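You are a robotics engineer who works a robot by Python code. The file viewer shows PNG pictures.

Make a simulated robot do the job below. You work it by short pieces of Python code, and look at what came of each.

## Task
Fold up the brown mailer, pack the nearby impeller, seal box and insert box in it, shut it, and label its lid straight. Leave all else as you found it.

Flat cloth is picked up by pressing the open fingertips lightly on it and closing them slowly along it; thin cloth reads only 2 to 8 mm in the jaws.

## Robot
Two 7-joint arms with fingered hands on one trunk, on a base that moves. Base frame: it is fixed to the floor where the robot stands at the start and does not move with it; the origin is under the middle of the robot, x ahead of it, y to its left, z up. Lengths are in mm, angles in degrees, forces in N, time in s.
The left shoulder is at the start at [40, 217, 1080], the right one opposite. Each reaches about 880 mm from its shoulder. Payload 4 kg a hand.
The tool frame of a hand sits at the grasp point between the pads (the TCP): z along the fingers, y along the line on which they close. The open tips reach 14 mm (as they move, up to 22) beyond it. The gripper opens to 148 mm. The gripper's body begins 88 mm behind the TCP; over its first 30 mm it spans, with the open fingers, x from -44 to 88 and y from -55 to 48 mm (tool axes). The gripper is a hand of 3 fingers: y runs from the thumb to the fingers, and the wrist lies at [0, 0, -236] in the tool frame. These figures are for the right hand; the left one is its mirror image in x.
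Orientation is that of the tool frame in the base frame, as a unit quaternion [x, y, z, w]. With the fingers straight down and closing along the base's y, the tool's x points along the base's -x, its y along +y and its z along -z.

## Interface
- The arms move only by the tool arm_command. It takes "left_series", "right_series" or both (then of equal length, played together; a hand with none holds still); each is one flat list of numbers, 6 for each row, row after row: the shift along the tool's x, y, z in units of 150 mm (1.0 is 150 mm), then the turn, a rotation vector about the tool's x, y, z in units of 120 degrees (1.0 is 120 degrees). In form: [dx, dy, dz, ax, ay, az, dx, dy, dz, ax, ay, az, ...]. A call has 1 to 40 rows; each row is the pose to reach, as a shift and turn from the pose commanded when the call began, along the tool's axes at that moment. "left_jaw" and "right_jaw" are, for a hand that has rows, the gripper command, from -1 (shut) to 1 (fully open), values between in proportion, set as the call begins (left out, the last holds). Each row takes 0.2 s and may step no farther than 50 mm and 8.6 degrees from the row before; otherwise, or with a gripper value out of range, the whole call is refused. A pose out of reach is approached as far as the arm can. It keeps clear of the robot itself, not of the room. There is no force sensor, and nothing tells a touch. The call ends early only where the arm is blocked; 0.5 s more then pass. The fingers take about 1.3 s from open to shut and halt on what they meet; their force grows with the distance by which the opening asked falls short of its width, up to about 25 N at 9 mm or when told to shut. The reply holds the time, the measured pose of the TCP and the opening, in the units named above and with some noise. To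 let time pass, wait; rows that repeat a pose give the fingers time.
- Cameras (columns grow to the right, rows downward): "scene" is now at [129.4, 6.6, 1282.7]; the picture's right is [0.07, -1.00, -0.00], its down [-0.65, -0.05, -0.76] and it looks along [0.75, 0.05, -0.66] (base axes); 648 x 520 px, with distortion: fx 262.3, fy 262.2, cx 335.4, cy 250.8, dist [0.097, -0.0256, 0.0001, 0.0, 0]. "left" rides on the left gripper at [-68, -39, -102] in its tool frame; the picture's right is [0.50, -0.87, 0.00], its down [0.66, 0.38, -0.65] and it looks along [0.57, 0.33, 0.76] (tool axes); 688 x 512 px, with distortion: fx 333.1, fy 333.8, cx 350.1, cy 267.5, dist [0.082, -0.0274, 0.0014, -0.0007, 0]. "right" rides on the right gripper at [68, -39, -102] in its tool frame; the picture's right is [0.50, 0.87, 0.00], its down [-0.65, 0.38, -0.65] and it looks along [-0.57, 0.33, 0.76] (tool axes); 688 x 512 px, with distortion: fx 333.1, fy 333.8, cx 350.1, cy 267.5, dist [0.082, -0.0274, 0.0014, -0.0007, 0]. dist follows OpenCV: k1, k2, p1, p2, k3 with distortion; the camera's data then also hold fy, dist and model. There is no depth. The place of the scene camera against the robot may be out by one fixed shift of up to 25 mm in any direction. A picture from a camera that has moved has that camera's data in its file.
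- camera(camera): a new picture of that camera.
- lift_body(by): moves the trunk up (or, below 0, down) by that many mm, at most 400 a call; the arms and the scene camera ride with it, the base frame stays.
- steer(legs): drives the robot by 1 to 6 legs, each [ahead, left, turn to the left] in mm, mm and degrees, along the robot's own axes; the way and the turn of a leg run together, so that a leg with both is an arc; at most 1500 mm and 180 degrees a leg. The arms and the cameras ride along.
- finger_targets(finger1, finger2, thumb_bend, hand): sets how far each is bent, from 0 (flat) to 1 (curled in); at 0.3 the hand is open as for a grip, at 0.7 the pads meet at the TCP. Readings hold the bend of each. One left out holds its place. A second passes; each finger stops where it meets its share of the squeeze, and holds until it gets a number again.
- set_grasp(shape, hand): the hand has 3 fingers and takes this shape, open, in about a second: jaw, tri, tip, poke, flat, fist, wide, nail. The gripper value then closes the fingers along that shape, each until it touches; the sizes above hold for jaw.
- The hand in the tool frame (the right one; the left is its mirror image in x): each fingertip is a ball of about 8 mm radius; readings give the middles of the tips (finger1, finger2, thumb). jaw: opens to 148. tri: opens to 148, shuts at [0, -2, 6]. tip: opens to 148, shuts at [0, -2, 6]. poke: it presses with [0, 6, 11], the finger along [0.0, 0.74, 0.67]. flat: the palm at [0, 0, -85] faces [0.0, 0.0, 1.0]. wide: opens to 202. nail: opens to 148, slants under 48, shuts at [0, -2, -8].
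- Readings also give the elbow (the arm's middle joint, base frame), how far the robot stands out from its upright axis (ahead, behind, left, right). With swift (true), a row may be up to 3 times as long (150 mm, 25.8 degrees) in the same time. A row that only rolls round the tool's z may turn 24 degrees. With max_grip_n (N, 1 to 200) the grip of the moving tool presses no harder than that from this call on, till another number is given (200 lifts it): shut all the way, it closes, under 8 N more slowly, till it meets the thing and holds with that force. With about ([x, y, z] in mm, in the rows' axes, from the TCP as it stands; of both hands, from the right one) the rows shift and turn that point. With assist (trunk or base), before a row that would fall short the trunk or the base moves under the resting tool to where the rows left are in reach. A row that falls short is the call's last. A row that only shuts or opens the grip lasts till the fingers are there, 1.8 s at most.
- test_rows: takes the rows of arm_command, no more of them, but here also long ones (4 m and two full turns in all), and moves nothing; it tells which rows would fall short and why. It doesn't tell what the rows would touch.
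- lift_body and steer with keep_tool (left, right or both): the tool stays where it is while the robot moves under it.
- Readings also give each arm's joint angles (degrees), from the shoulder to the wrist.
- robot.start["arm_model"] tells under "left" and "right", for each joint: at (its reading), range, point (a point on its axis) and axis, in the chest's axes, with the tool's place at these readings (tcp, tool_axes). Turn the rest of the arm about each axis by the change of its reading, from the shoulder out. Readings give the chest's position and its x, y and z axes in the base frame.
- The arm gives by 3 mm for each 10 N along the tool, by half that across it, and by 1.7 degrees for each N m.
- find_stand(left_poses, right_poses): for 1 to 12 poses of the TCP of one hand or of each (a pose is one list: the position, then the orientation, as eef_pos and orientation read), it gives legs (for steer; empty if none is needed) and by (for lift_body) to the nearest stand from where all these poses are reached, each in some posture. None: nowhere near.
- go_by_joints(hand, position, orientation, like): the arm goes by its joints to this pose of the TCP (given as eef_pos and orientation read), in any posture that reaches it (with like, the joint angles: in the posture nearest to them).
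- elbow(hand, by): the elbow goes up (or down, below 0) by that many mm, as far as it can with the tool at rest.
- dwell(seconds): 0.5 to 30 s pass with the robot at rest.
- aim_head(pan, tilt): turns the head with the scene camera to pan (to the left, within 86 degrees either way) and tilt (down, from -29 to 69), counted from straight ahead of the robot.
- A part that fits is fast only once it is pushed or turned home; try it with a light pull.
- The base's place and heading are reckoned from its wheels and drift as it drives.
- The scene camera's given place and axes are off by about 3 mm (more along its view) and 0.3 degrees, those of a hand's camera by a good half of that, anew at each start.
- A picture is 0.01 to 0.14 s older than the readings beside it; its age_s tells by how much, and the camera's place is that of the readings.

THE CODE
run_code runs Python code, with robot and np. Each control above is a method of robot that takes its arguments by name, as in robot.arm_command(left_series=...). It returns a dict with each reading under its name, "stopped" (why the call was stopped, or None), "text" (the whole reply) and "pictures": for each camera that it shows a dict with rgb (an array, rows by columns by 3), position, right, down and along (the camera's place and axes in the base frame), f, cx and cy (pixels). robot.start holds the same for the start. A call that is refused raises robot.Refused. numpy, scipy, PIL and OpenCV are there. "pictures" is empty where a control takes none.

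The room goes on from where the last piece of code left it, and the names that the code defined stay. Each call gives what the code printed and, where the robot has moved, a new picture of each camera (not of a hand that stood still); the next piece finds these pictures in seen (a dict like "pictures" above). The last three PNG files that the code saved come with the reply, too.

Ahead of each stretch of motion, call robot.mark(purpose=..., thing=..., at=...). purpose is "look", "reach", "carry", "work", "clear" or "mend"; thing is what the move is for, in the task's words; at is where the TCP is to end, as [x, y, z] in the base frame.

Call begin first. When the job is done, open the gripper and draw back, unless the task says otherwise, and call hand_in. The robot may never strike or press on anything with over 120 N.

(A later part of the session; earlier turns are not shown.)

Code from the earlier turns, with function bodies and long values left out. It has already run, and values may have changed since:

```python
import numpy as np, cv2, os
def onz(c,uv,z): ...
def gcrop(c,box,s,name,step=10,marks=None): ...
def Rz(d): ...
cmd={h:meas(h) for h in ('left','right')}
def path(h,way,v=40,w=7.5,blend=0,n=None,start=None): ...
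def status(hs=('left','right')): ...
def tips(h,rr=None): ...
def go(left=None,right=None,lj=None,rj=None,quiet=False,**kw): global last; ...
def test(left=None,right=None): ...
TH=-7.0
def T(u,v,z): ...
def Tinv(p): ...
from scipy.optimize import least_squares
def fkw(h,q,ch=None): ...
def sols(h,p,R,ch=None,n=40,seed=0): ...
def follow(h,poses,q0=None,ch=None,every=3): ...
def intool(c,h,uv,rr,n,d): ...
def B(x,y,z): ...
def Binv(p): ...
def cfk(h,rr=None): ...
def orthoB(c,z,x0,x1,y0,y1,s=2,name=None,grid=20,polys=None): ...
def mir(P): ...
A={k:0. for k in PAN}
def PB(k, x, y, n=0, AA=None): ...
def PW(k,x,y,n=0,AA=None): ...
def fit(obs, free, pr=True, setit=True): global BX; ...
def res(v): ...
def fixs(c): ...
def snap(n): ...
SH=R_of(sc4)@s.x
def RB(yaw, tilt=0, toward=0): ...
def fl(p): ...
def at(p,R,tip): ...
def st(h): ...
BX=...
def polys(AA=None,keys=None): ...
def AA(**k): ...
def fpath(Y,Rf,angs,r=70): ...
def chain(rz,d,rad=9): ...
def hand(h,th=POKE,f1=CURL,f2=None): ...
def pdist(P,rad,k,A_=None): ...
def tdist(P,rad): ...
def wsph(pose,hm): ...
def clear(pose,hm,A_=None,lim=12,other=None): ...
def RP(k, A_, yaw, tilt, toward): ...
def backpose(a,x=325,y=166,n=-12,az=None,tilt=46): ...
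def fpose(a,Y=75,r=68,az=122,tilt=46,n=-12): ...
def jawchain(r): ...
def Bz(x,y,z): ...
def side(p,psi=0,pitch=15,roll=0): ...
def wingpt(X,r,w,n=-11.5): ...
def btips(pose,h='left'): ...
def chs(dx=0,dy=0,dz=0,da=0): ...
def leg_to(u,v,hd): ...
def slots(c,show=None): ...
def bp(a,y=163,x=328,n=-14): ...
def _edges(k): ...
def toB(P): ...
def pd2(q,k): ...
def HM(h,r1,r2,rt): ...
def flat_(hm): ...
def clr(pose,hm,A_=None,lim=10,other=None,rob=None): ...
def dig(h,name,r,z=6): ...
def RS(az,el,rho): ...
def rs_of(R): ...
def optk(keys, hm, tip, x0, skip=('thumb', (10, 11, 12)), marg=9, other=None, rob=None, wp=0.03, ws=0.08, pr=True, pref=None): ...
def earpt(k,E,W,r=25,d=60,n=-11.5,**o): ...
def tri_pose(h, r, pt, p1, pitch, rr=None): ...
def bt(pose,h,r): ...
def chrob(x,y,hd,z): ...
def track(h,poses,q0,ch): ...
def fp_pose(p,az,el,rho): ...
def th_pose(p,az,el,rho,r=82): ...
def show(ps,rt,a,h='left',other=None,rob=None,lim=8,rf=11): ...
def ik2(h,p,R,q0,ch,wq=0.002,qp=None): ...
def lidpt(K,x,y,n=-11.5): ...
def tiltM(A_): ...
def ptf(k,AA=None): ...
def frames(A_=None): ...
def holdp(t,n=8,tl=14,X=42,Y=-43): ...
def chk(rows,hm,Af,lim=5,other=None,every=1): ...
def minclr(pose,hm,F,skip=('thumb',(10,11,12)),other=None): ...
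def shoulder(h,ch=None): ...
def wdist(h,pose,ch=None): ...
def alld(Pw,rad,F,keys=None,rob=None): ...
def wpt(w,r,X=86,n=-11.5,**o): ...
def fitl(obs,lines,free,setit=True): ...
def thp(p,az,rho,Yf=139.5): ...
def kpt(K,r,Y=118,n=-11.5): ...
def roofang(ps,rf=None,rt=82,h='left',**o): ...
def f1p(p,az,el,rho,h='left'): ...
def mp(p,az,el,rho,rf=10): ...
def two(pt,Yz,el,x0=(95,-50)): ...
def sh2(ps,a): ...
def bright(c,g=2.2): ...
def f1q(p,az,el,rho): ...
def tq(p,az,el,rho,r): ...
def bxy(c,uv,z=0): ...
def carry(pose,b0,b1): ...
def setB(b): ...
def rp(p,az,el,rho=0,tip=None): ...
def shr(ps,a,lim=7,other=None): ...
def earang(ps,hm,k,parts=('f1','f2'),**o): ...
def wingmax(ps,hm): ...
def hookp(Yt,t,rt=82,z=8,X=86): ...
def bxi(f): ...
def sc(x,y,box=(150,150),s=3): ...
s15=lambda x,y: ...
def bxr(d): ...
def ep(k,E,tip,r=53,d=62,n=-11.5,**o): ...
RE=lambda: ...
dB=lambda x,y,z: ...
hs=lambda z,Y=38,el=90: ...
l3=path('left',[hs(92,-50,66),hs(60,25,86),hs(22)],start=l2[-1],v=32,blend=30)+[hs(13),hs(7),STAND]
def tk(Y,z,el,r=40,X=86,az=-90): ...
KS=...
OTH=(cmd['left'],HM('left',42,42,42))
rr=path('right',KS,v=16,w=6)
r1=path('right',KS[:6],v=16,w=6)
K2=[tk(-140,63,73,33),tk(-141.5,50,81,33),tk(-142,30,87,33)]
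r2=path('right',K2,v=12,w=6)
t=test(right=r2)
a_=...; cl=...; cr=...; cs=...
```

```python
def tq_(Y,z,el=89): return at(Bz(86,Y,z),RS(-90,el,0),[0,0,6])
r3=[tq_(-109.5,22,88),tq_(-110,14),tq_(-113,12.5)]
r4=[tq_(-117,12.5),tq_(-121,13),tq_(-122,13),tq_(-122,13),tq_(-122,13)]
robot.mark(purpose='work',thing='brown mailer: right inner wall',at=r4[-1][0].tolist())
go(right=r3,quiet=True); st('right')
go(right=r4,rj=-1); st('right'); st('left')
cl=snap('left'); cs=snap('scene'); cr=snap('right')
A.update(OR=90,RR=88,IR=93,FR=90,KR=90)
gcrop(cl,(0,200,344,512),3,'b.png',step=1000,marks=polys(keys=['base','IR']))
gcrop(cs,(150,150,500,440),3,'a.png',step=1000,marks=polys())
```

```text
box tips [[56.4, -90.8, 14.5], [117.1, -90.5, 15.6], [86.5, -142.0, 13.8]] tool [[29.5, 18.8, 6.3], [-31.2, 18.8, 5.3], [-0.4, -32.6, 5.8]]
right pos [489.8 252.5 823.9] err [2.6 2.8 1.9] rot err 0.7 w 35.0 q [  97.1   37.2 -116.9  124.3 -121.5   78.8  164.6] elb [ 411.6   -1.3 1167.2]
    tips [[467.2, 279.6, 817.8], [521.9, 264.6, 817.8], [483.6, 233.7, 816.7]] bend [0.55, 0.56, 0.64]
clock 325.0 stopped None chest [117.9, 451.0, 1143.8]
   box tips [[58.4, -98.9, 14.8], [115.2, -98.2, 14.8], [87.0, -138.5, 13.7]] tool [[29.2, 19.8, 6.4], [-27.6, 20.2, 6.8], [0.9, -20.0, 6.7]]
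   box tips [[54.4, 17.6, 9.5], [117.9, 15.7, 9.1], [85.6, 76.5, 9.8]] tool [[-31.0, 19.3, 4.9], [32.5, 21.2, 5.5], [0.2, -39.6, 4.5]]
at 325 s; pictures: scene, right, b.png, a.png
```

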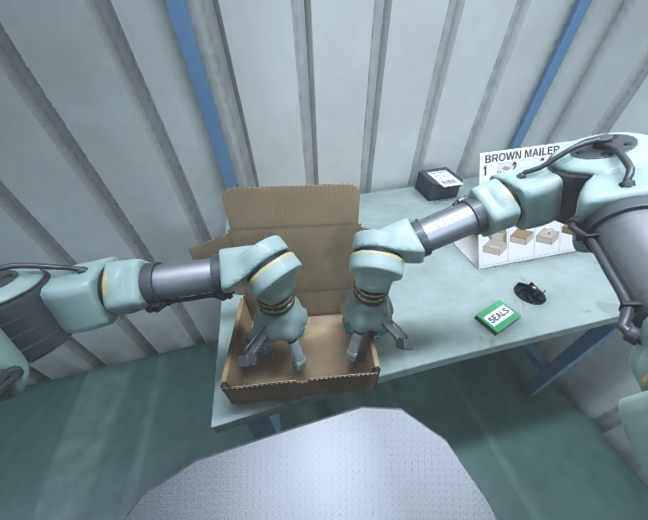

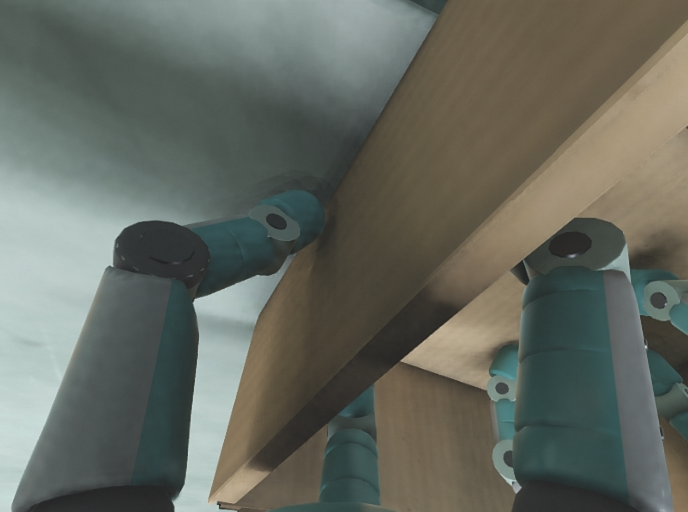

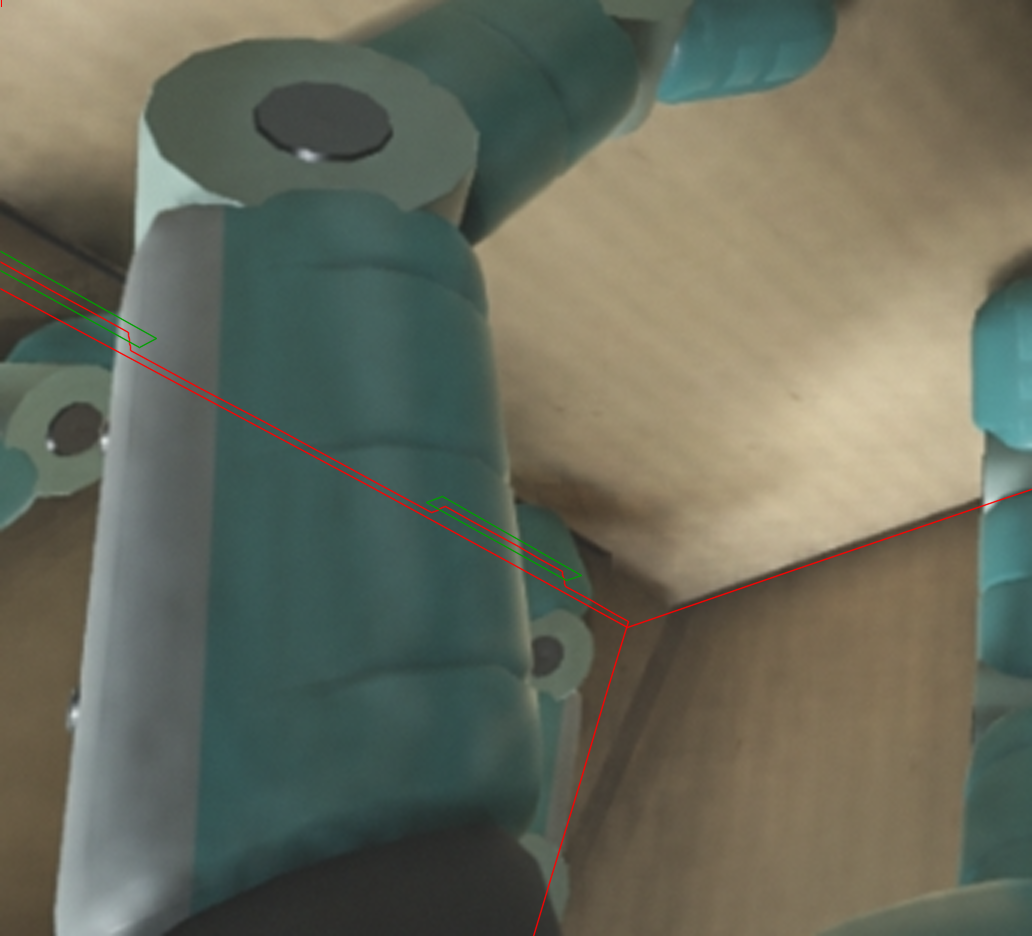

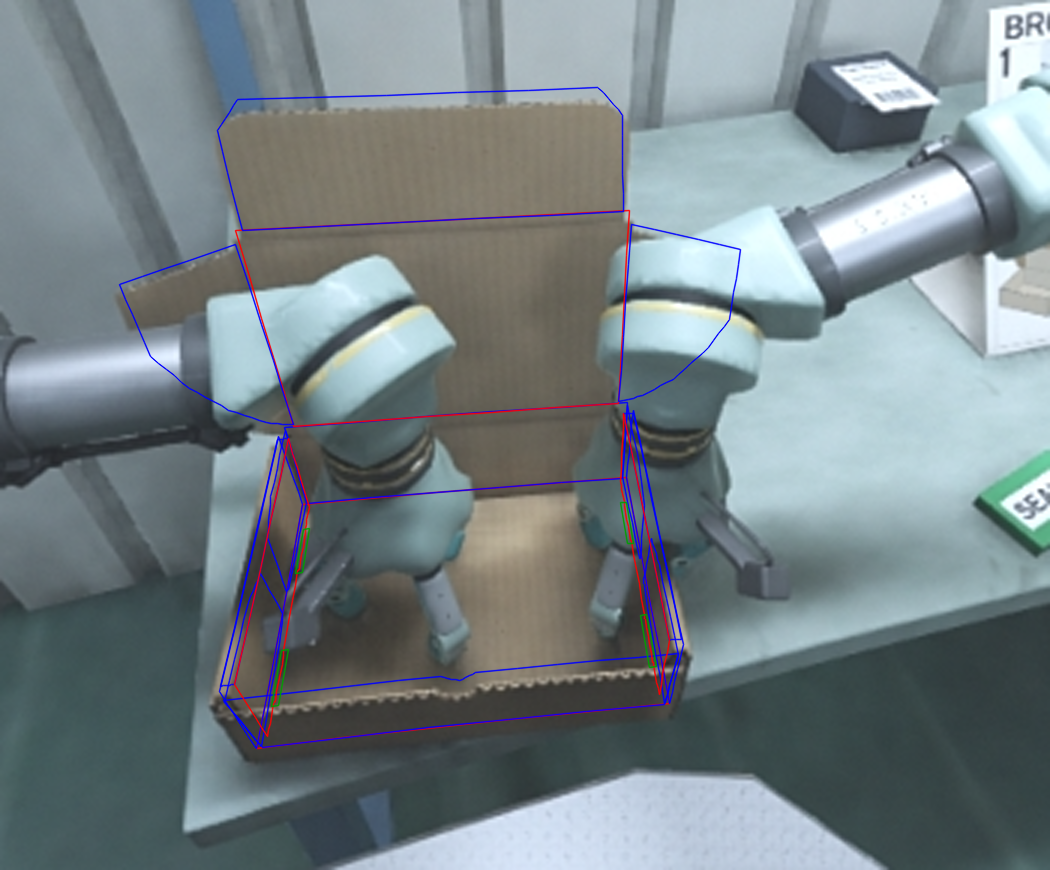

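```python
p,R=cmd['right']; tipT=np.array([0,-20,6.]); tp=p+R@tipT
r5=[at(tp+dB(0,0.5*i,0.3*i),RS(-90,89-2.2*i,0),tipT) for i in (1,2,3)]; r5+=[r5[-1]]*4
robot.mark(purpose='work',thing='brown mailer: right inner wall',at=r5[-1][0].tolist())
go(right=r5); st('right'); st('left')
cl=snap('left'); cs=snap('scene'); cr=snap('right')
gcrop(cl,(0,200,344,512),3,'b.png',step=1000,marks=polys(keys=['base','IR']))
```

```text
right pos [488.1 250.3 823.2] err [ 0.7 -0.  -1.9] rot err 0.3 w 20.0 q [  95.2   42.4 -115.   125.6 -121.    74.3  163.2] elb [ 390.7  -26.2 1158. ]
    tips [[484.8, 260.3, 824.3], [496.3, 257.0, 823.8], [485.5, 241.0, 817.7]] bend [0.71, 0.71, 0.67]
clock 326.5 stopped None chest [120.4, 449.8, 1144.8]
   box tips [[80.7, -112.6, 21.3], [92.7, -112.6, 20.8], [86.7, -131.0, 14.7]] tool [[6.0, 8.7, 0.0], [-6.0, 8.7, 0.5], [-0.1, -10.3, 4.2]]
   box tips [[53.5, 17.5, 10.1], [117.3, 17.0, 10.2], [85.8, 77.7, 9.5]] tool [[-32.0, 19.4, 4.3], [31.8, 19.8, 4.2], [0.2, -40.9, 4.9]]
at 327 s; pictures: scene, right, b.png
```

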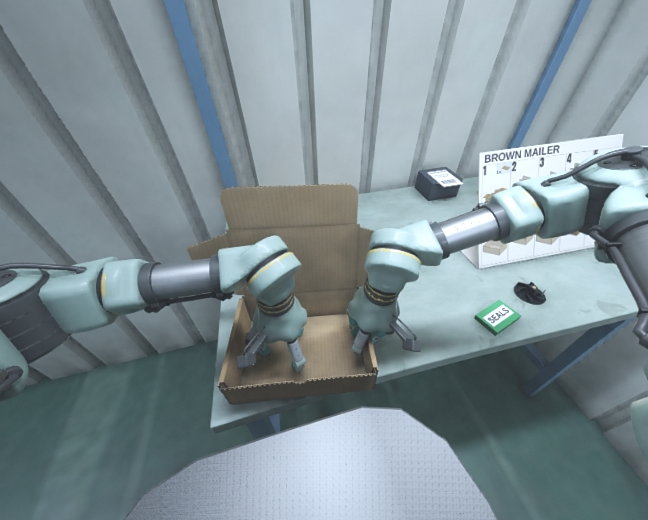

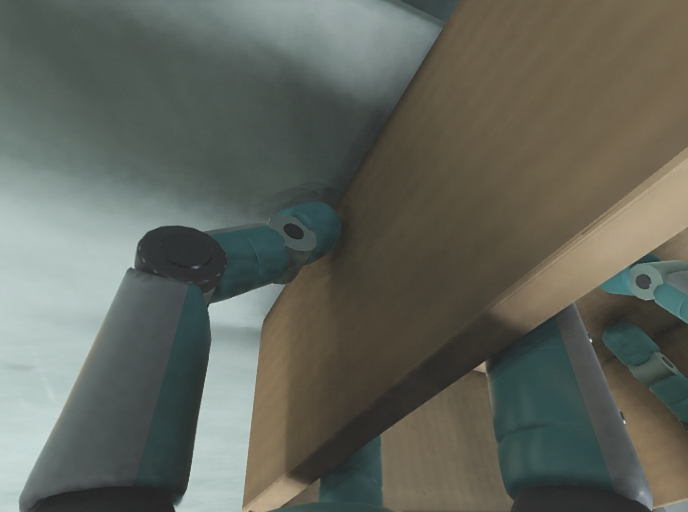

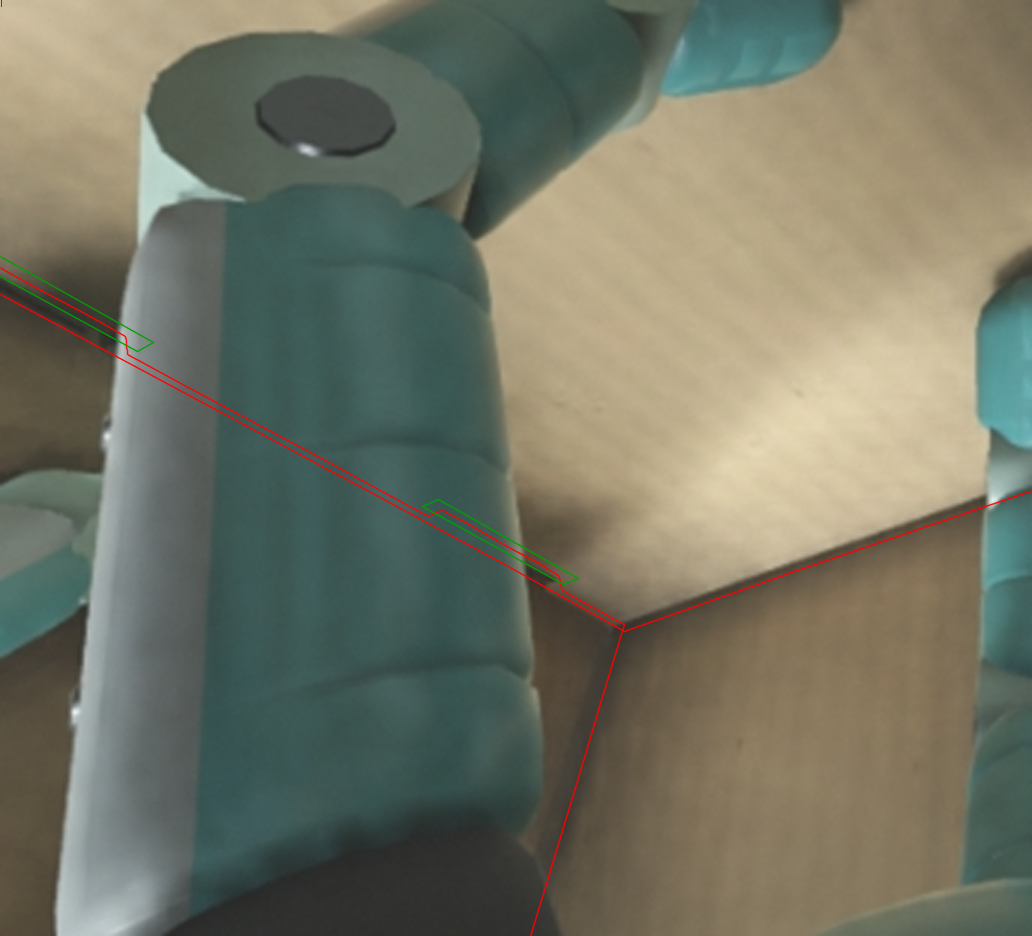

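```python
p,R=cmd['right']; tipT=np.array([0,-1,3.]); tp=p+R@tipT; print(toB(tp))
r6=[at(tp+dB(0,-0.3*i,-2.2*i),RS(-90,82.4+2.2*i,0),tipT) for i in (1,2,3,4)]; r6+=[r6[-1]]*2
robot.mark(purpose='work',thing='brown mailer: right inner wall',at=r6[-1][0].tolist())
go(right=r6); st('right'); st('left'); status(['left'])
cl=snap('left'); cs=snap('scene'); cr=snap('right')
gcrop(cl,(0,200,344,512),3,'b.png',step=1000,marks=polys(keys=['base','IR']))
gcrop(cr,(0,0,688,512),1.5,'c.png',step=1000,marks=polys(keys=['base','RR']))
```

```text
[  86.  -122.1   19. ]
right pos [487.9 249.5 822.3] err [ 0.7 -0.1  6.1] rot err 0.6 w 21.3 q [  96.9   35.7 -117.1  123.4 -121.7   81.   164.6] elb [ 419.4    5.5 1168.6]
    tips [[484.2, 258.5, 822.9], [496.7, 255.6, 823.1], [485.1, 239.5, 818.2]] bend [0.72, 0.72, 0.67]
clock 327.8 stopped None chest [118.7, 451.0, 1144.4]
   box tips [[80.6, -114.5, 19.9], [93.4, -113.8, 20.1], [86.8, -132.4, 15.2]] tool [[6.1, 7.6, -0.7], [-6.7, 8.3, -0.9], [-0.1, -10.3, 4.2]]
   box tips [[53.4, 17.8, 10.0], [117.2, 17.3, 10.1], [85.7, 78.0, 9.4]] tool [[-32.0, 19.4, 4.3], [31.8, 19.8, 4.2], [0.2, -40.9, 4.9]]
left pos [530.9 402.8 817.3] err [-0.8 -0.7  3.8] rot err 0.1 w 64.5 q [  77.8   14.2  -91.7  105.4 -137.2  107.5  137.6] elb [ 539.2  683.1 1067.1]
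    tips [[494.8, 393.1, 813.0], [555.9, 374.9, 813.1], [542.5, 442.0, 812.4]] bend [0.55, 0.54, 0.52]
clock 327.8 stopped None chest [118.7, 451.0, 1144.4]
at 328 s; pictures: scene, right, b.png, c.png
```

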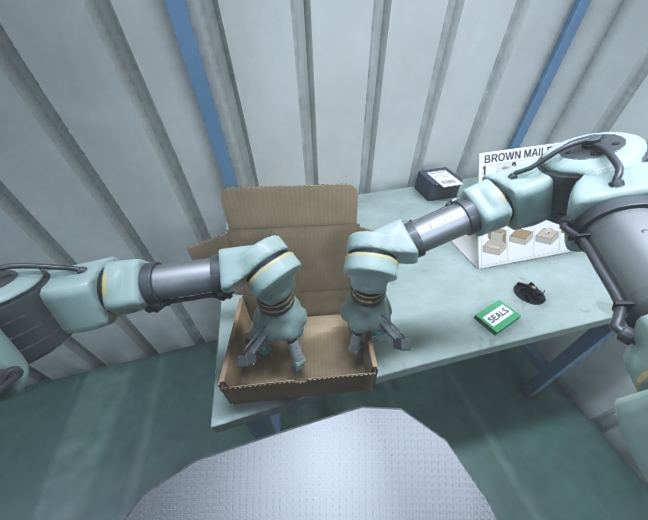

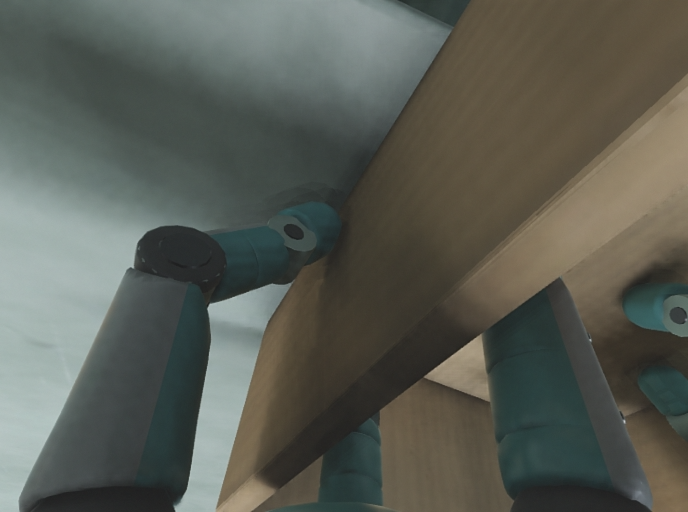

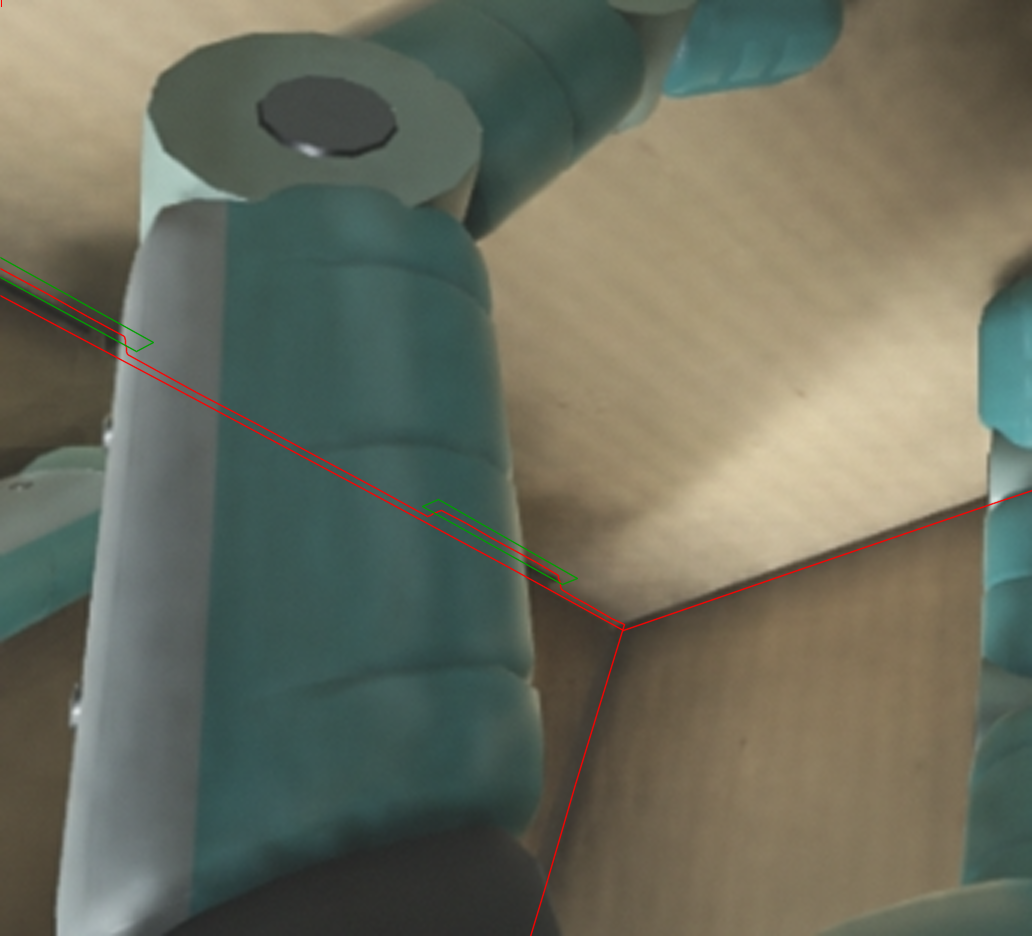

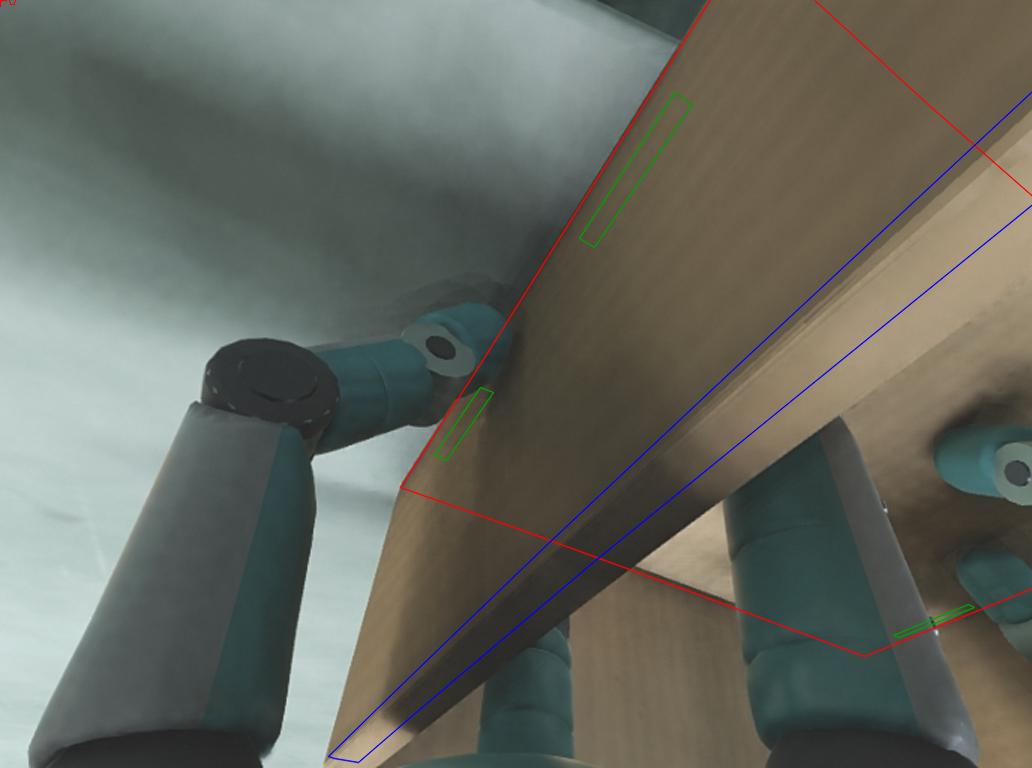

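```python
BX0=dict(o=BX['o'].copy(),a=BX['a']); BX1=dict(o=T(32,-162,0),a=TH+0.5)
pr0=(cmd['right'][0]+[0,0,5.5],cmd['right'][1]); pl0=(cmd['left'][0]+[0,0,1.5],cmd['left'][1])
fs=[0,0.12,0.35,0.62,0.86,1]
pl=[carry(pl0,BX0,bxi(f)) for f in fs]; pr=[carry(pr0,BX0,bxi(f)) for f in fs]
t=test(left=pl,right=pr)
if 'every row' in t['text']:
    robot.mark(purpose='carry',thing='brown mailer',at=pr[-1][0].tolist())
    go(left=pl,right=pr); setB(BX1); st('left'); st('right')
    cl=snap('left'); cs=snap('scene'); cr=snap('right')
    gcrop(cl,(0,0,688,512),1.5,'b.png',step=1000,marks=polys(keys=['base']))
    gcrop(cr,(0,0,688,512),1.5,'c.png',step=1000,marks=polys(keys=['base','RR']))
```

```text
every row is in reach
left fingertips at the last pose, as now bent (base frame): [[518.0, 397.0, 807.0], [582.0, 388.0, 807.0], [557.0, 453.0, 808.0]]
right fingertips at the last pose, as now bent (base frame): [[530.0, 261.0, 823.0], [542.0, 260.0, 823.0], [534.0, 241.0, 818.0]]
left pos [553.9 410.5 817.7] err [ 1.1 -0.8  2.7] rot err 0.3 w 67.3 q [  77.3   15.4  -90.   102.3 -137.7  108.5  142.2] elb [ 537.5  690.5 1065.1]
    tips [[517.0, 394.5, 811.8], [588.7, 386.5, 811.2], [558.5, 453.1, 812.4]] bend [0.53, 0.51, 0.52]
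right pos [535.9 251.2 822.2] err [ 1.3 -1.   0.5] rot err 0.3 w 20.9 q [  97.6   32.6 -117.2  113.2 -116.2   79.7  147.1] elb [ 432.2   26.  1170.4]
    tips [[531.2, 260.6, 822.4], [542.7, 259.4, 822.8], [534.9, 240.9, 818.2]] bend [0.72, 0.72, 0.67]
clock 329.7 stopped None chest [119.7, 450.9, 1143.5]
   box tips [[52.4, 17.2, 8.8], [124.6, 17.4, 8.2], [87.0, 80.1, 9.4]] tool [[-34.9, 20.1, 5.8], [37.3, 20.0, 6.5], [-0.2, -42.8, 5.5]]
   box tips [[81.6, -114.2, 19.4], [93.2, -114.1, 19.8], [87.5, -133.4, 15.2]] tool [[5.7, 8.8, -0.4], [-5.9, 8.9, -0.8], [-0.1, -10.3, 4.2]]
at 330 s; pictures: scene, right, left, b.png, c.png
```

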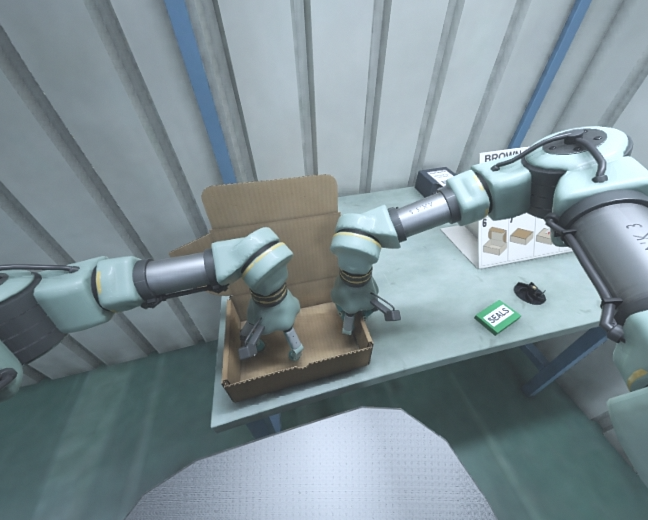

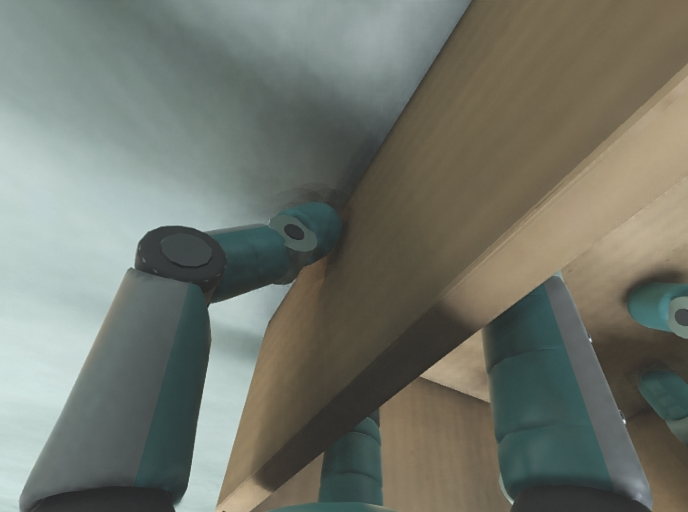

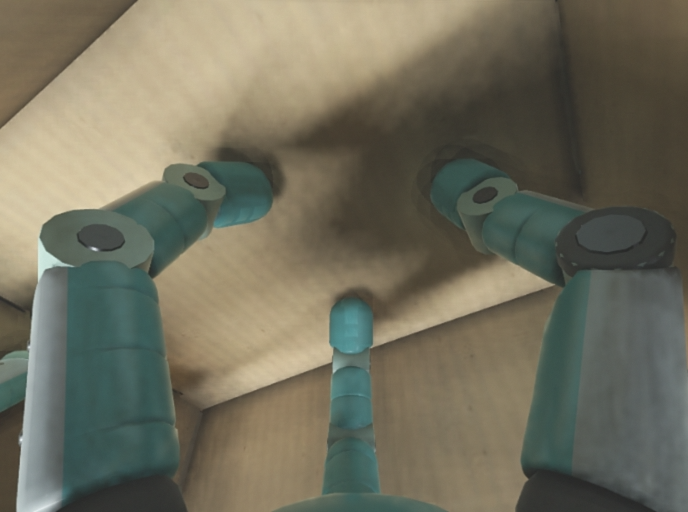

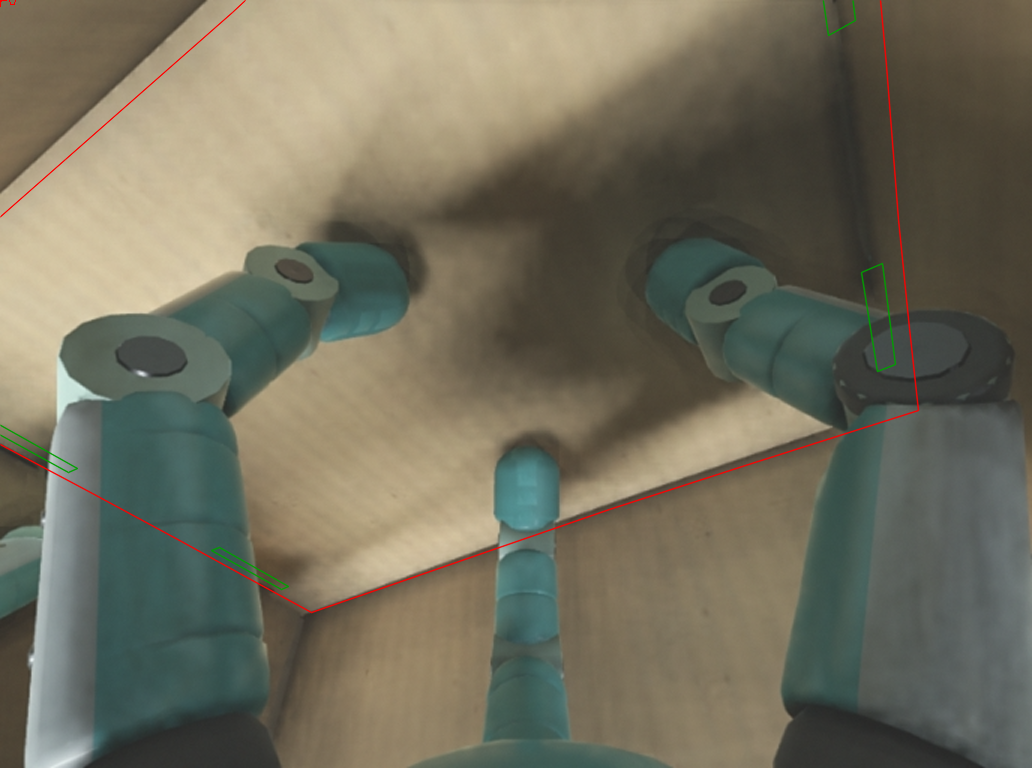

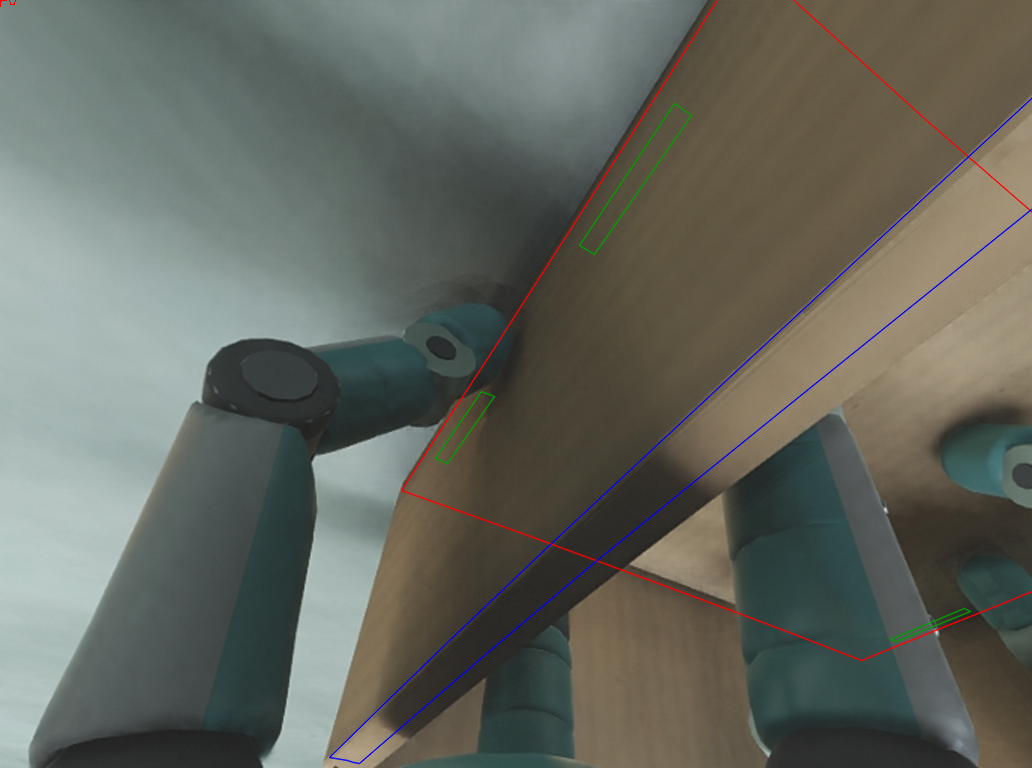

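```python
p,R=cmd['right']
robot.mark(purpose='clear',thing='brown mailer: right wall',at=(p+[0,0,14]).tolist())
go(right=[(p,R),(p,R),(p+dB(0,1,3),R),(p+dB(0,3,14),R)],rj=-0.25); st('right')
cl=snap('left'); cr=snap('right')
gcrop(cl,(0,200,344,512),3,'b.png',step=1000,marks=polys(keys=['base','IR']))
gcrop(cr,(0,0,688,512),1.5,'c.png',step=1000,marks=polys(keys=['base','RR']))
```

```text
right pos [535.2 254.6 835.7] err [ 0.2 -0.5 -0. ] rot err 0.3 w 56.0 q [  99.    32.5 -116.3  113.9 -115.2   80.9  146.9] elb [ 427.1   22.2 1183.2]
    tips [[506.7, 275.7, 829.7], [568.1, 269.0, 830.3], [531.7, 220.0, 830.5]] bend [0.55, 0.55, 0.55]
clock 332.1 stopped None chest [120.9, 450.8, 1143.9]
   box tips [[55.6, -102.0, 26.7], [117.3, -101.7, 27.3], [86.7, -154.5, 27.5]] tool [[30.6, 17.9, 5.6], [-31.1, 18.0, 5.1], [-0.3, -34.7, 5.8]]
at 332 s; pictures: scene, right, b.png, c.png
```

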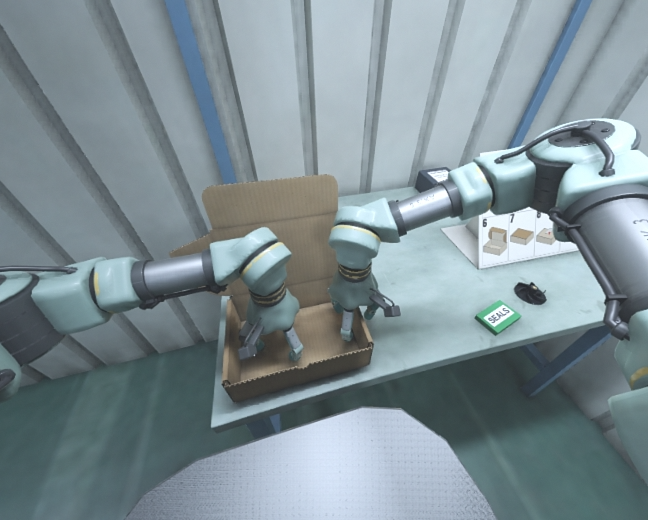

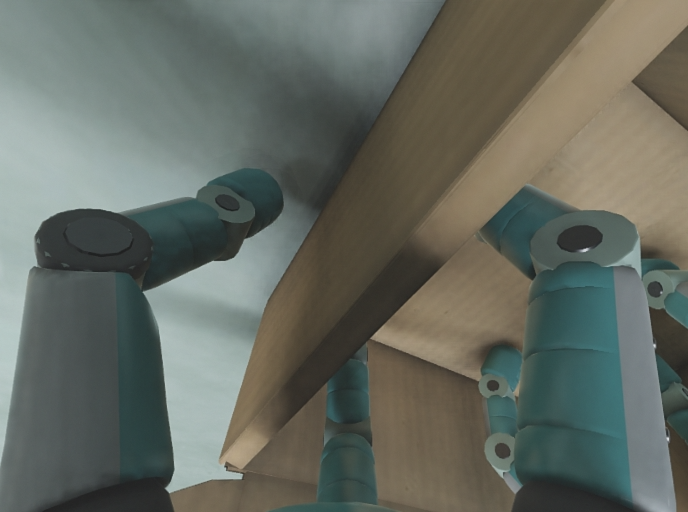

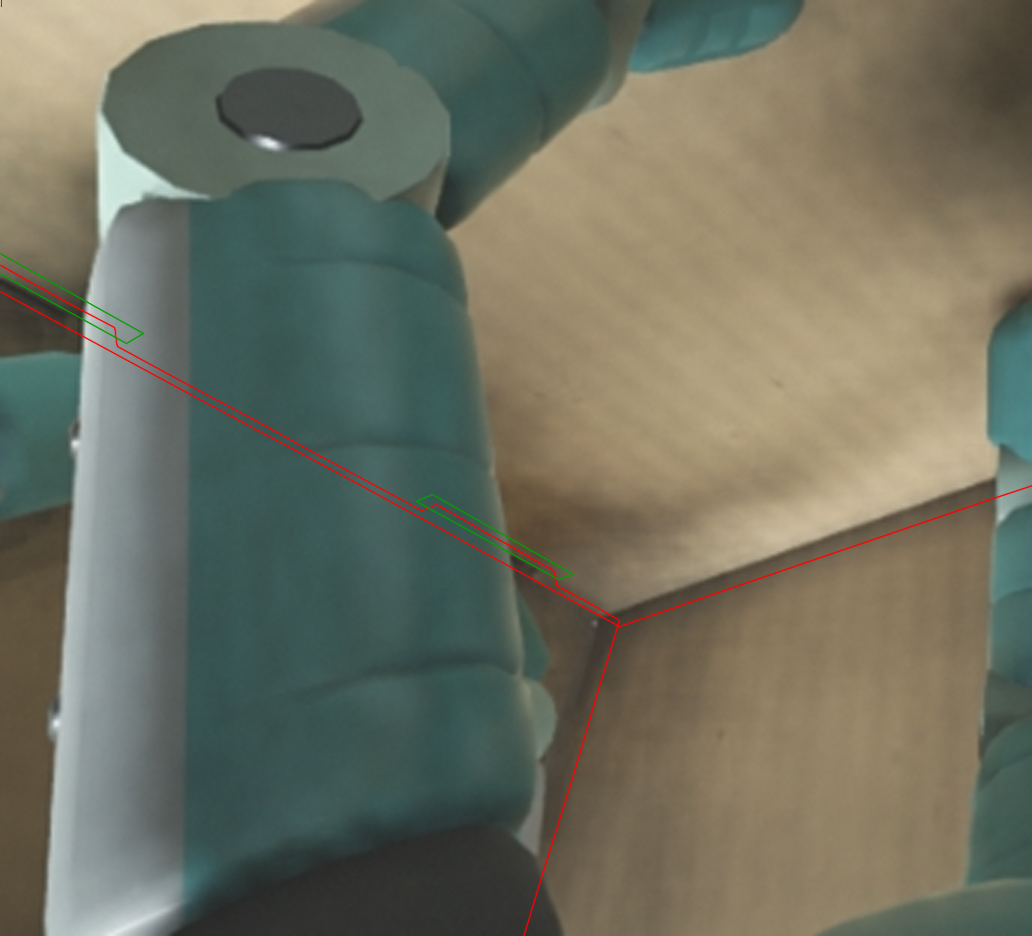

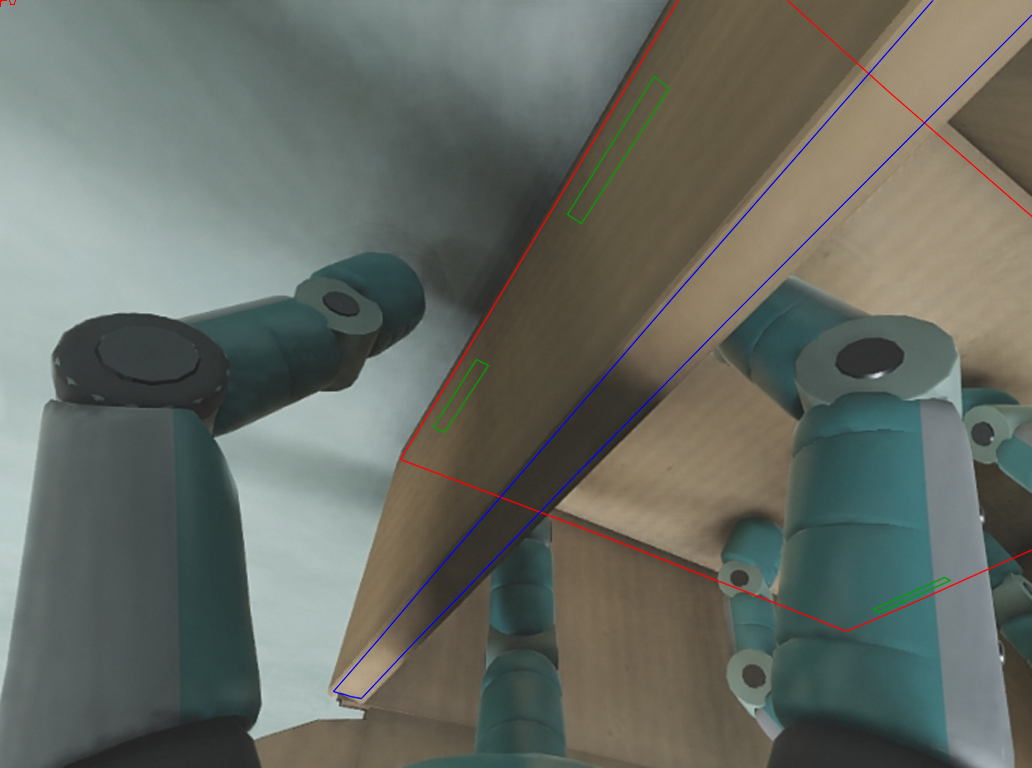

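```python
e=np.array([bxy(cr,s15(*u),85) for u in [(915,5),(620,350),(332,688),(1028,40),(672,392),(366,700)]]); print(e[:,:2].tolist())
Yr=e[:,1].mean(); print(Yr)
p,R=cmd['right']; f0=toB(tips('right')[:2].mean(0)); print(f0); dy=Yr-f0[1]; z0=f0[2]
rows=[(p+dB(0,y,z-z0),R) for y,z in [(0,55),(0,85),(-2,103),(dy*0.6,106),(dy,103),(dy,97),(dy,92),(dy,87),(dy,87)]]
robot.mark(purpose='work',thing='brown mailer: right rim',at=rows[-1][0].tolist())
go(right=rows); st('right')
cl=snap('left'); cr=snap('right'); cs=snap('scene')
gcrop(cr,(0,0,688,512),1.5,'c.png',step=1000,marks=polys(keys=['base','RR']))
```

```text
[[7.9, -130.2], [44.2, -130.0], [161.4, -130.3], [4.9, -120.7], [46.0, -120.4], [164.5, -120.6]]
-125.36666666666667
[  86.5 -101.9   27. ]
right pos [534.2 232.1 902.2] err [1.9 0.3 6.5] rot err 0.7 w 56.7 q [ 106.5   37.5 -113.6  115.9 -109.6   86.7  139.5] elb [ 399.7    0.2 1217. ]
    tips [[505.0, 253.4, 896.3], [567.2, 245.0, 897.4], [530.7, 197.5, 896.7]] bend [0.55, 0.55, 0.55]
clock 334.2 stopped None chest [119.9, 451.0, 1144.0]
   box tips [[56.4, -124.3, 93.3], [119.2, -125.6, 94.4], [88.3, -176.9, 93.7]] tool [[31.4, 18.0, 5.6], [-31.4, 16.5, 4.8], [-0.3, -34.7, 5.8]]
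at 334 s; pictures: scene, right, c.png
```

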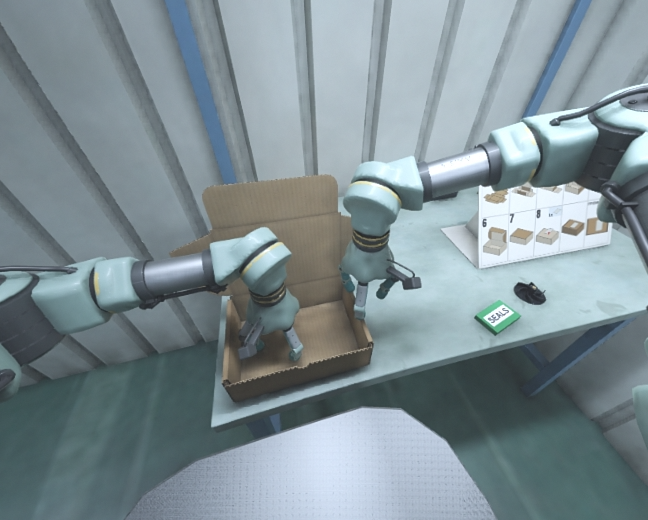

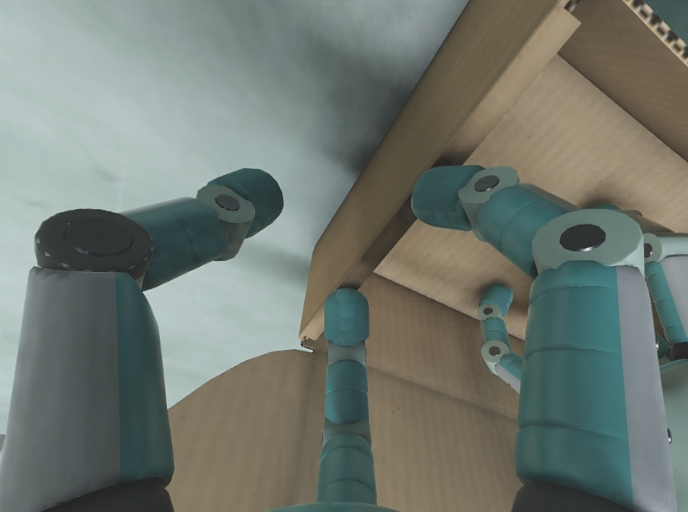

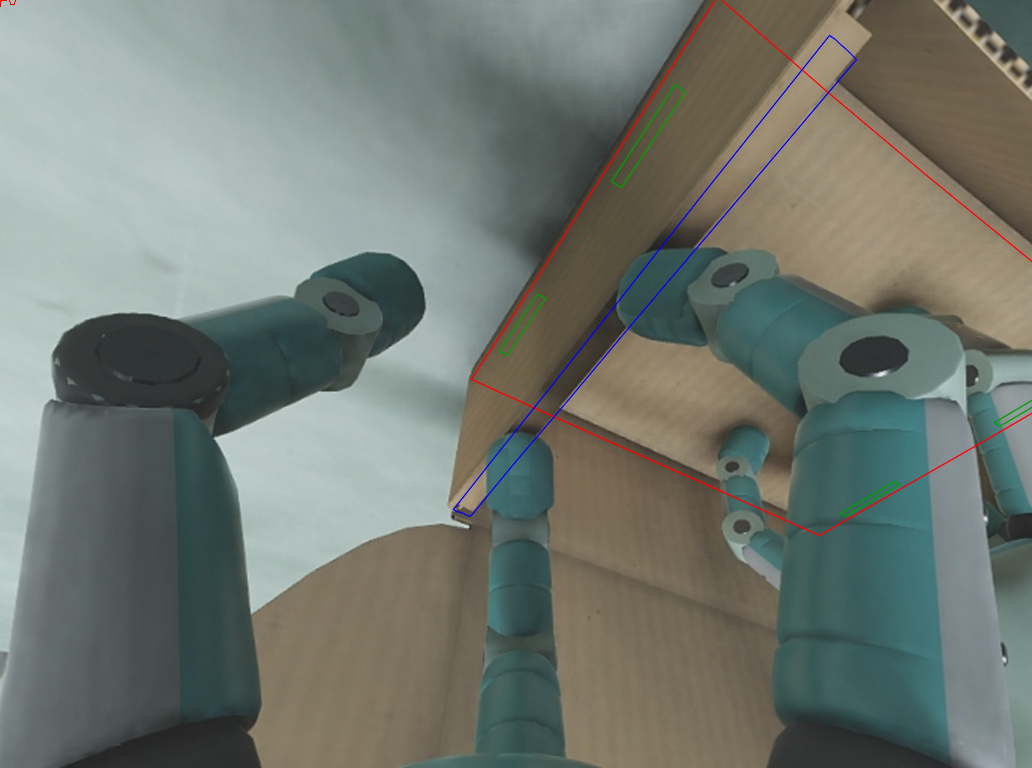

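```python
ims=[snap('scene') for _ in range(8)]
cs=dict(ims[0]); cs['rgb']=np.mean([c['rgb'] for c in ims],0).astype(np.uint8)
gcrop(cs,(465,270,565,345),10,'a.png',step=10)
print(SH, cs['position'])
```

```text
[1.2 5.7 3.1] [ 232.9  411.1 1338.7]
at 334 s; pictures: a.png
```

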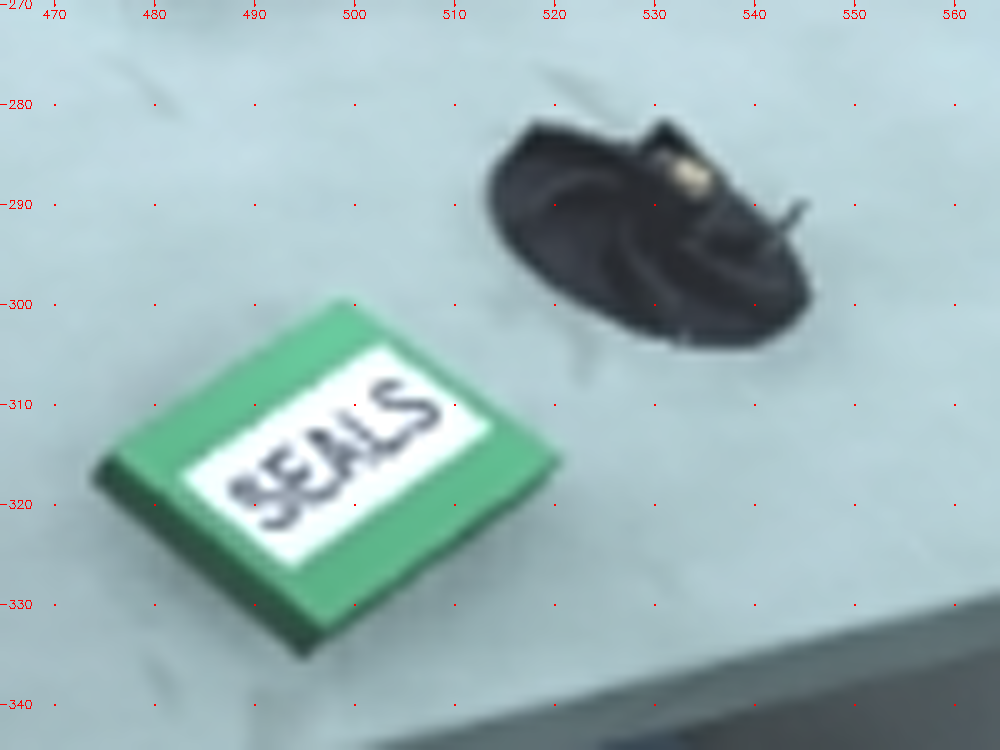

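```python
px=lambda x,y:(465+x/10-.5,270+y/10-.5)
print('bottom',[np.round(onz(cs,px(*u),800),1).tolist() for u in [(92,480),(305,659)]])
for z in (814,817,820):
    P=np.array([onz(cs,px(*u),z) for u in [(112,455),(323,630),(564,458),(345,297)]]); print(z,np.round(P[:,:2],1).tolist(),P.mean(0),np.linalg.norm(P-np.roll(P,1,0),axis=1),np.degrees(np.arctan2(*(P[2]+P[3]-P[0]-P[1])[[1,0]])))
E=np.array([onz(cs,px(*u),800.5) for u in [(487,195),(497,232),(540,277),(600,316),(670,342),(735,349),(785,335),(811,298)]])
s=least_squares(lambda v:np.linalg.norm(E[:,:2]-v[:2],axis=1)-v[2],[458,-206,34]); print(s.x,s.fun)
for z in (820,825,830,835): print(z,onz(cs,px(690,177),z))
for z in (815,820,825): print(z,[np.round(onz(cs,px(*u),z)[:2]-s.x[:2]).tolist() for u in [(538,122),(663,120),(806,202)]])
print([np.round(Tinv(onz(cs,px(*u),800))[:2]).tolist() for u in [(372,748),(998,592)]])
```

```text
bottom [[453.1, -22.3, 800.0], [401.8, -31.5, 800.0]]
814 [[451.1, -20.1], [401.4, -28.9], [416.7, -112.7], [467.7, -103.9]] [434.2 -66.4 814. ] [85.4 50.5 85.2 51.7] -79.23322345708677
817 [[449.9, -17.6], [400.4, -26.4], [415.6, -109.7], [466.3, -101.0]] [433.1 -63.7 817. ] [84.9 50.2 84.7 51.4] -79.23322345708675
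820 [[448.6, -15.2], [399.4, -23.9], [414.6, -106.7], [465.0, -98.0]] [431.9 -60.9 820. ] [84.4 49.9 84.2 51.1] -79.23322345708675
[ 463.1 -198.8   33.6] [-0.3  0.5 -0.1 -0.   0.1 -0.  -0.2  0.2]
820 [ 465.  -203.2  820. ]
825 [ 462.8 -197.3  825. ]
830 [ 460.6 -191.3  830. ]
835 [ 458.3 -185.4  835. ]
815 [[30.0, 8.0], [20.0, -21.0], [-11.0, -29.0]]
820 [[28.0, 14.0], [18.0, -15.0], [-13.0, -22.0]]
825 [[25.0, 20.0], [15.0, -9.0], [-15.0, -16.0]]
[[1.0, -580.0], [3.0, -736.0]]
at 334 s; pictures: none, as the robot has not moved
```

```python
IMP=np.array([466,-199,800.]); SEAL=np.array([437,-68,800.])
BRD=np.array([[568,-155,800],[513,-571,800],[672,-592,1070],[727,-176,1070]],float)
print([np.round(Tinv(p)).tolist() for p in BRD])
p,R=cmd['right']
rr=path('right',[(p+[0,0,22],R),(p+dB(-15,-90,45),RB(15)),(IMP+[-12,40,125],RB(68)),(IMP+[0,0,85],RB(75))],v=45,w=7.6,blend=24)
p,R=cmd['left']
PARK=(Bz(-30,275,190),R)
ll=path('left',[(p+[0,0,70],R),(p+dB(-8,15,118),R),PARK],v=42,blend=30)
chk(ll[1:],HM('left',42,42,42),A,lim=10); chk(rr[1:],HM('right',60,60,60),A,lim=12)
t=test(left=ll,right=rr); q=follow('right',rr); print(len(rr),len(ll))
```

```text
[[202.0, -684.0, 800.0], [198.0, -1103.0, 800.0], [358.0, -1105.0, 1070.0], [362.0, -685.0, 1070.0]]
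every row is in reach
left fingertips at the last pose, as now bent (base frame): [[424.0, 643.0, 986.0], [497.0, 634.0, 986.0], [468.0, 701.0, 987.0]]
right fingertips at the last pose, as now bent (base frame): [[439.0, -221.0, 878.0], [463.0, -164.0, 879.0], [500.0, -212.0, 877.0]]
0 [525.2 206.8 924.2] q [ 110.   41. -115.  117. -107.   88.  131.] e 0 0 elb [ 382.  -18. 1234.] wr [ 525.  210. 1160.]
3 [496.4  82.3 937.5] q [ 120.   59. -124.  116. -107.   91.   89.] e 0 0 elb [ 284.  -88. 1233.] wr [ 496.   82. 1173.]
6 [474.2 -43.8 931. ] q [ 128.   72. -134.  106. -110.   96.   42.] e 0 0 elb [ 209. -119. 1210.] wr [ 474.  -44. 1167.]
9 [ 457.4 -168.3  914.6] q [ 130.   77. -140.   85. -109.   96.   -5.] e 0 0 elb [ 185. -126. 1194.] wr [ 457. -168. 1150.]
10 [ 466. -199.  885.] q [ 122.   74. -140.   76. -102.   88.  -14.] e 0 0 elb [ 206. -123. 1190.] wr [ 466. -199. 1121.]
11 9
at 334 s; pictures: scene
```

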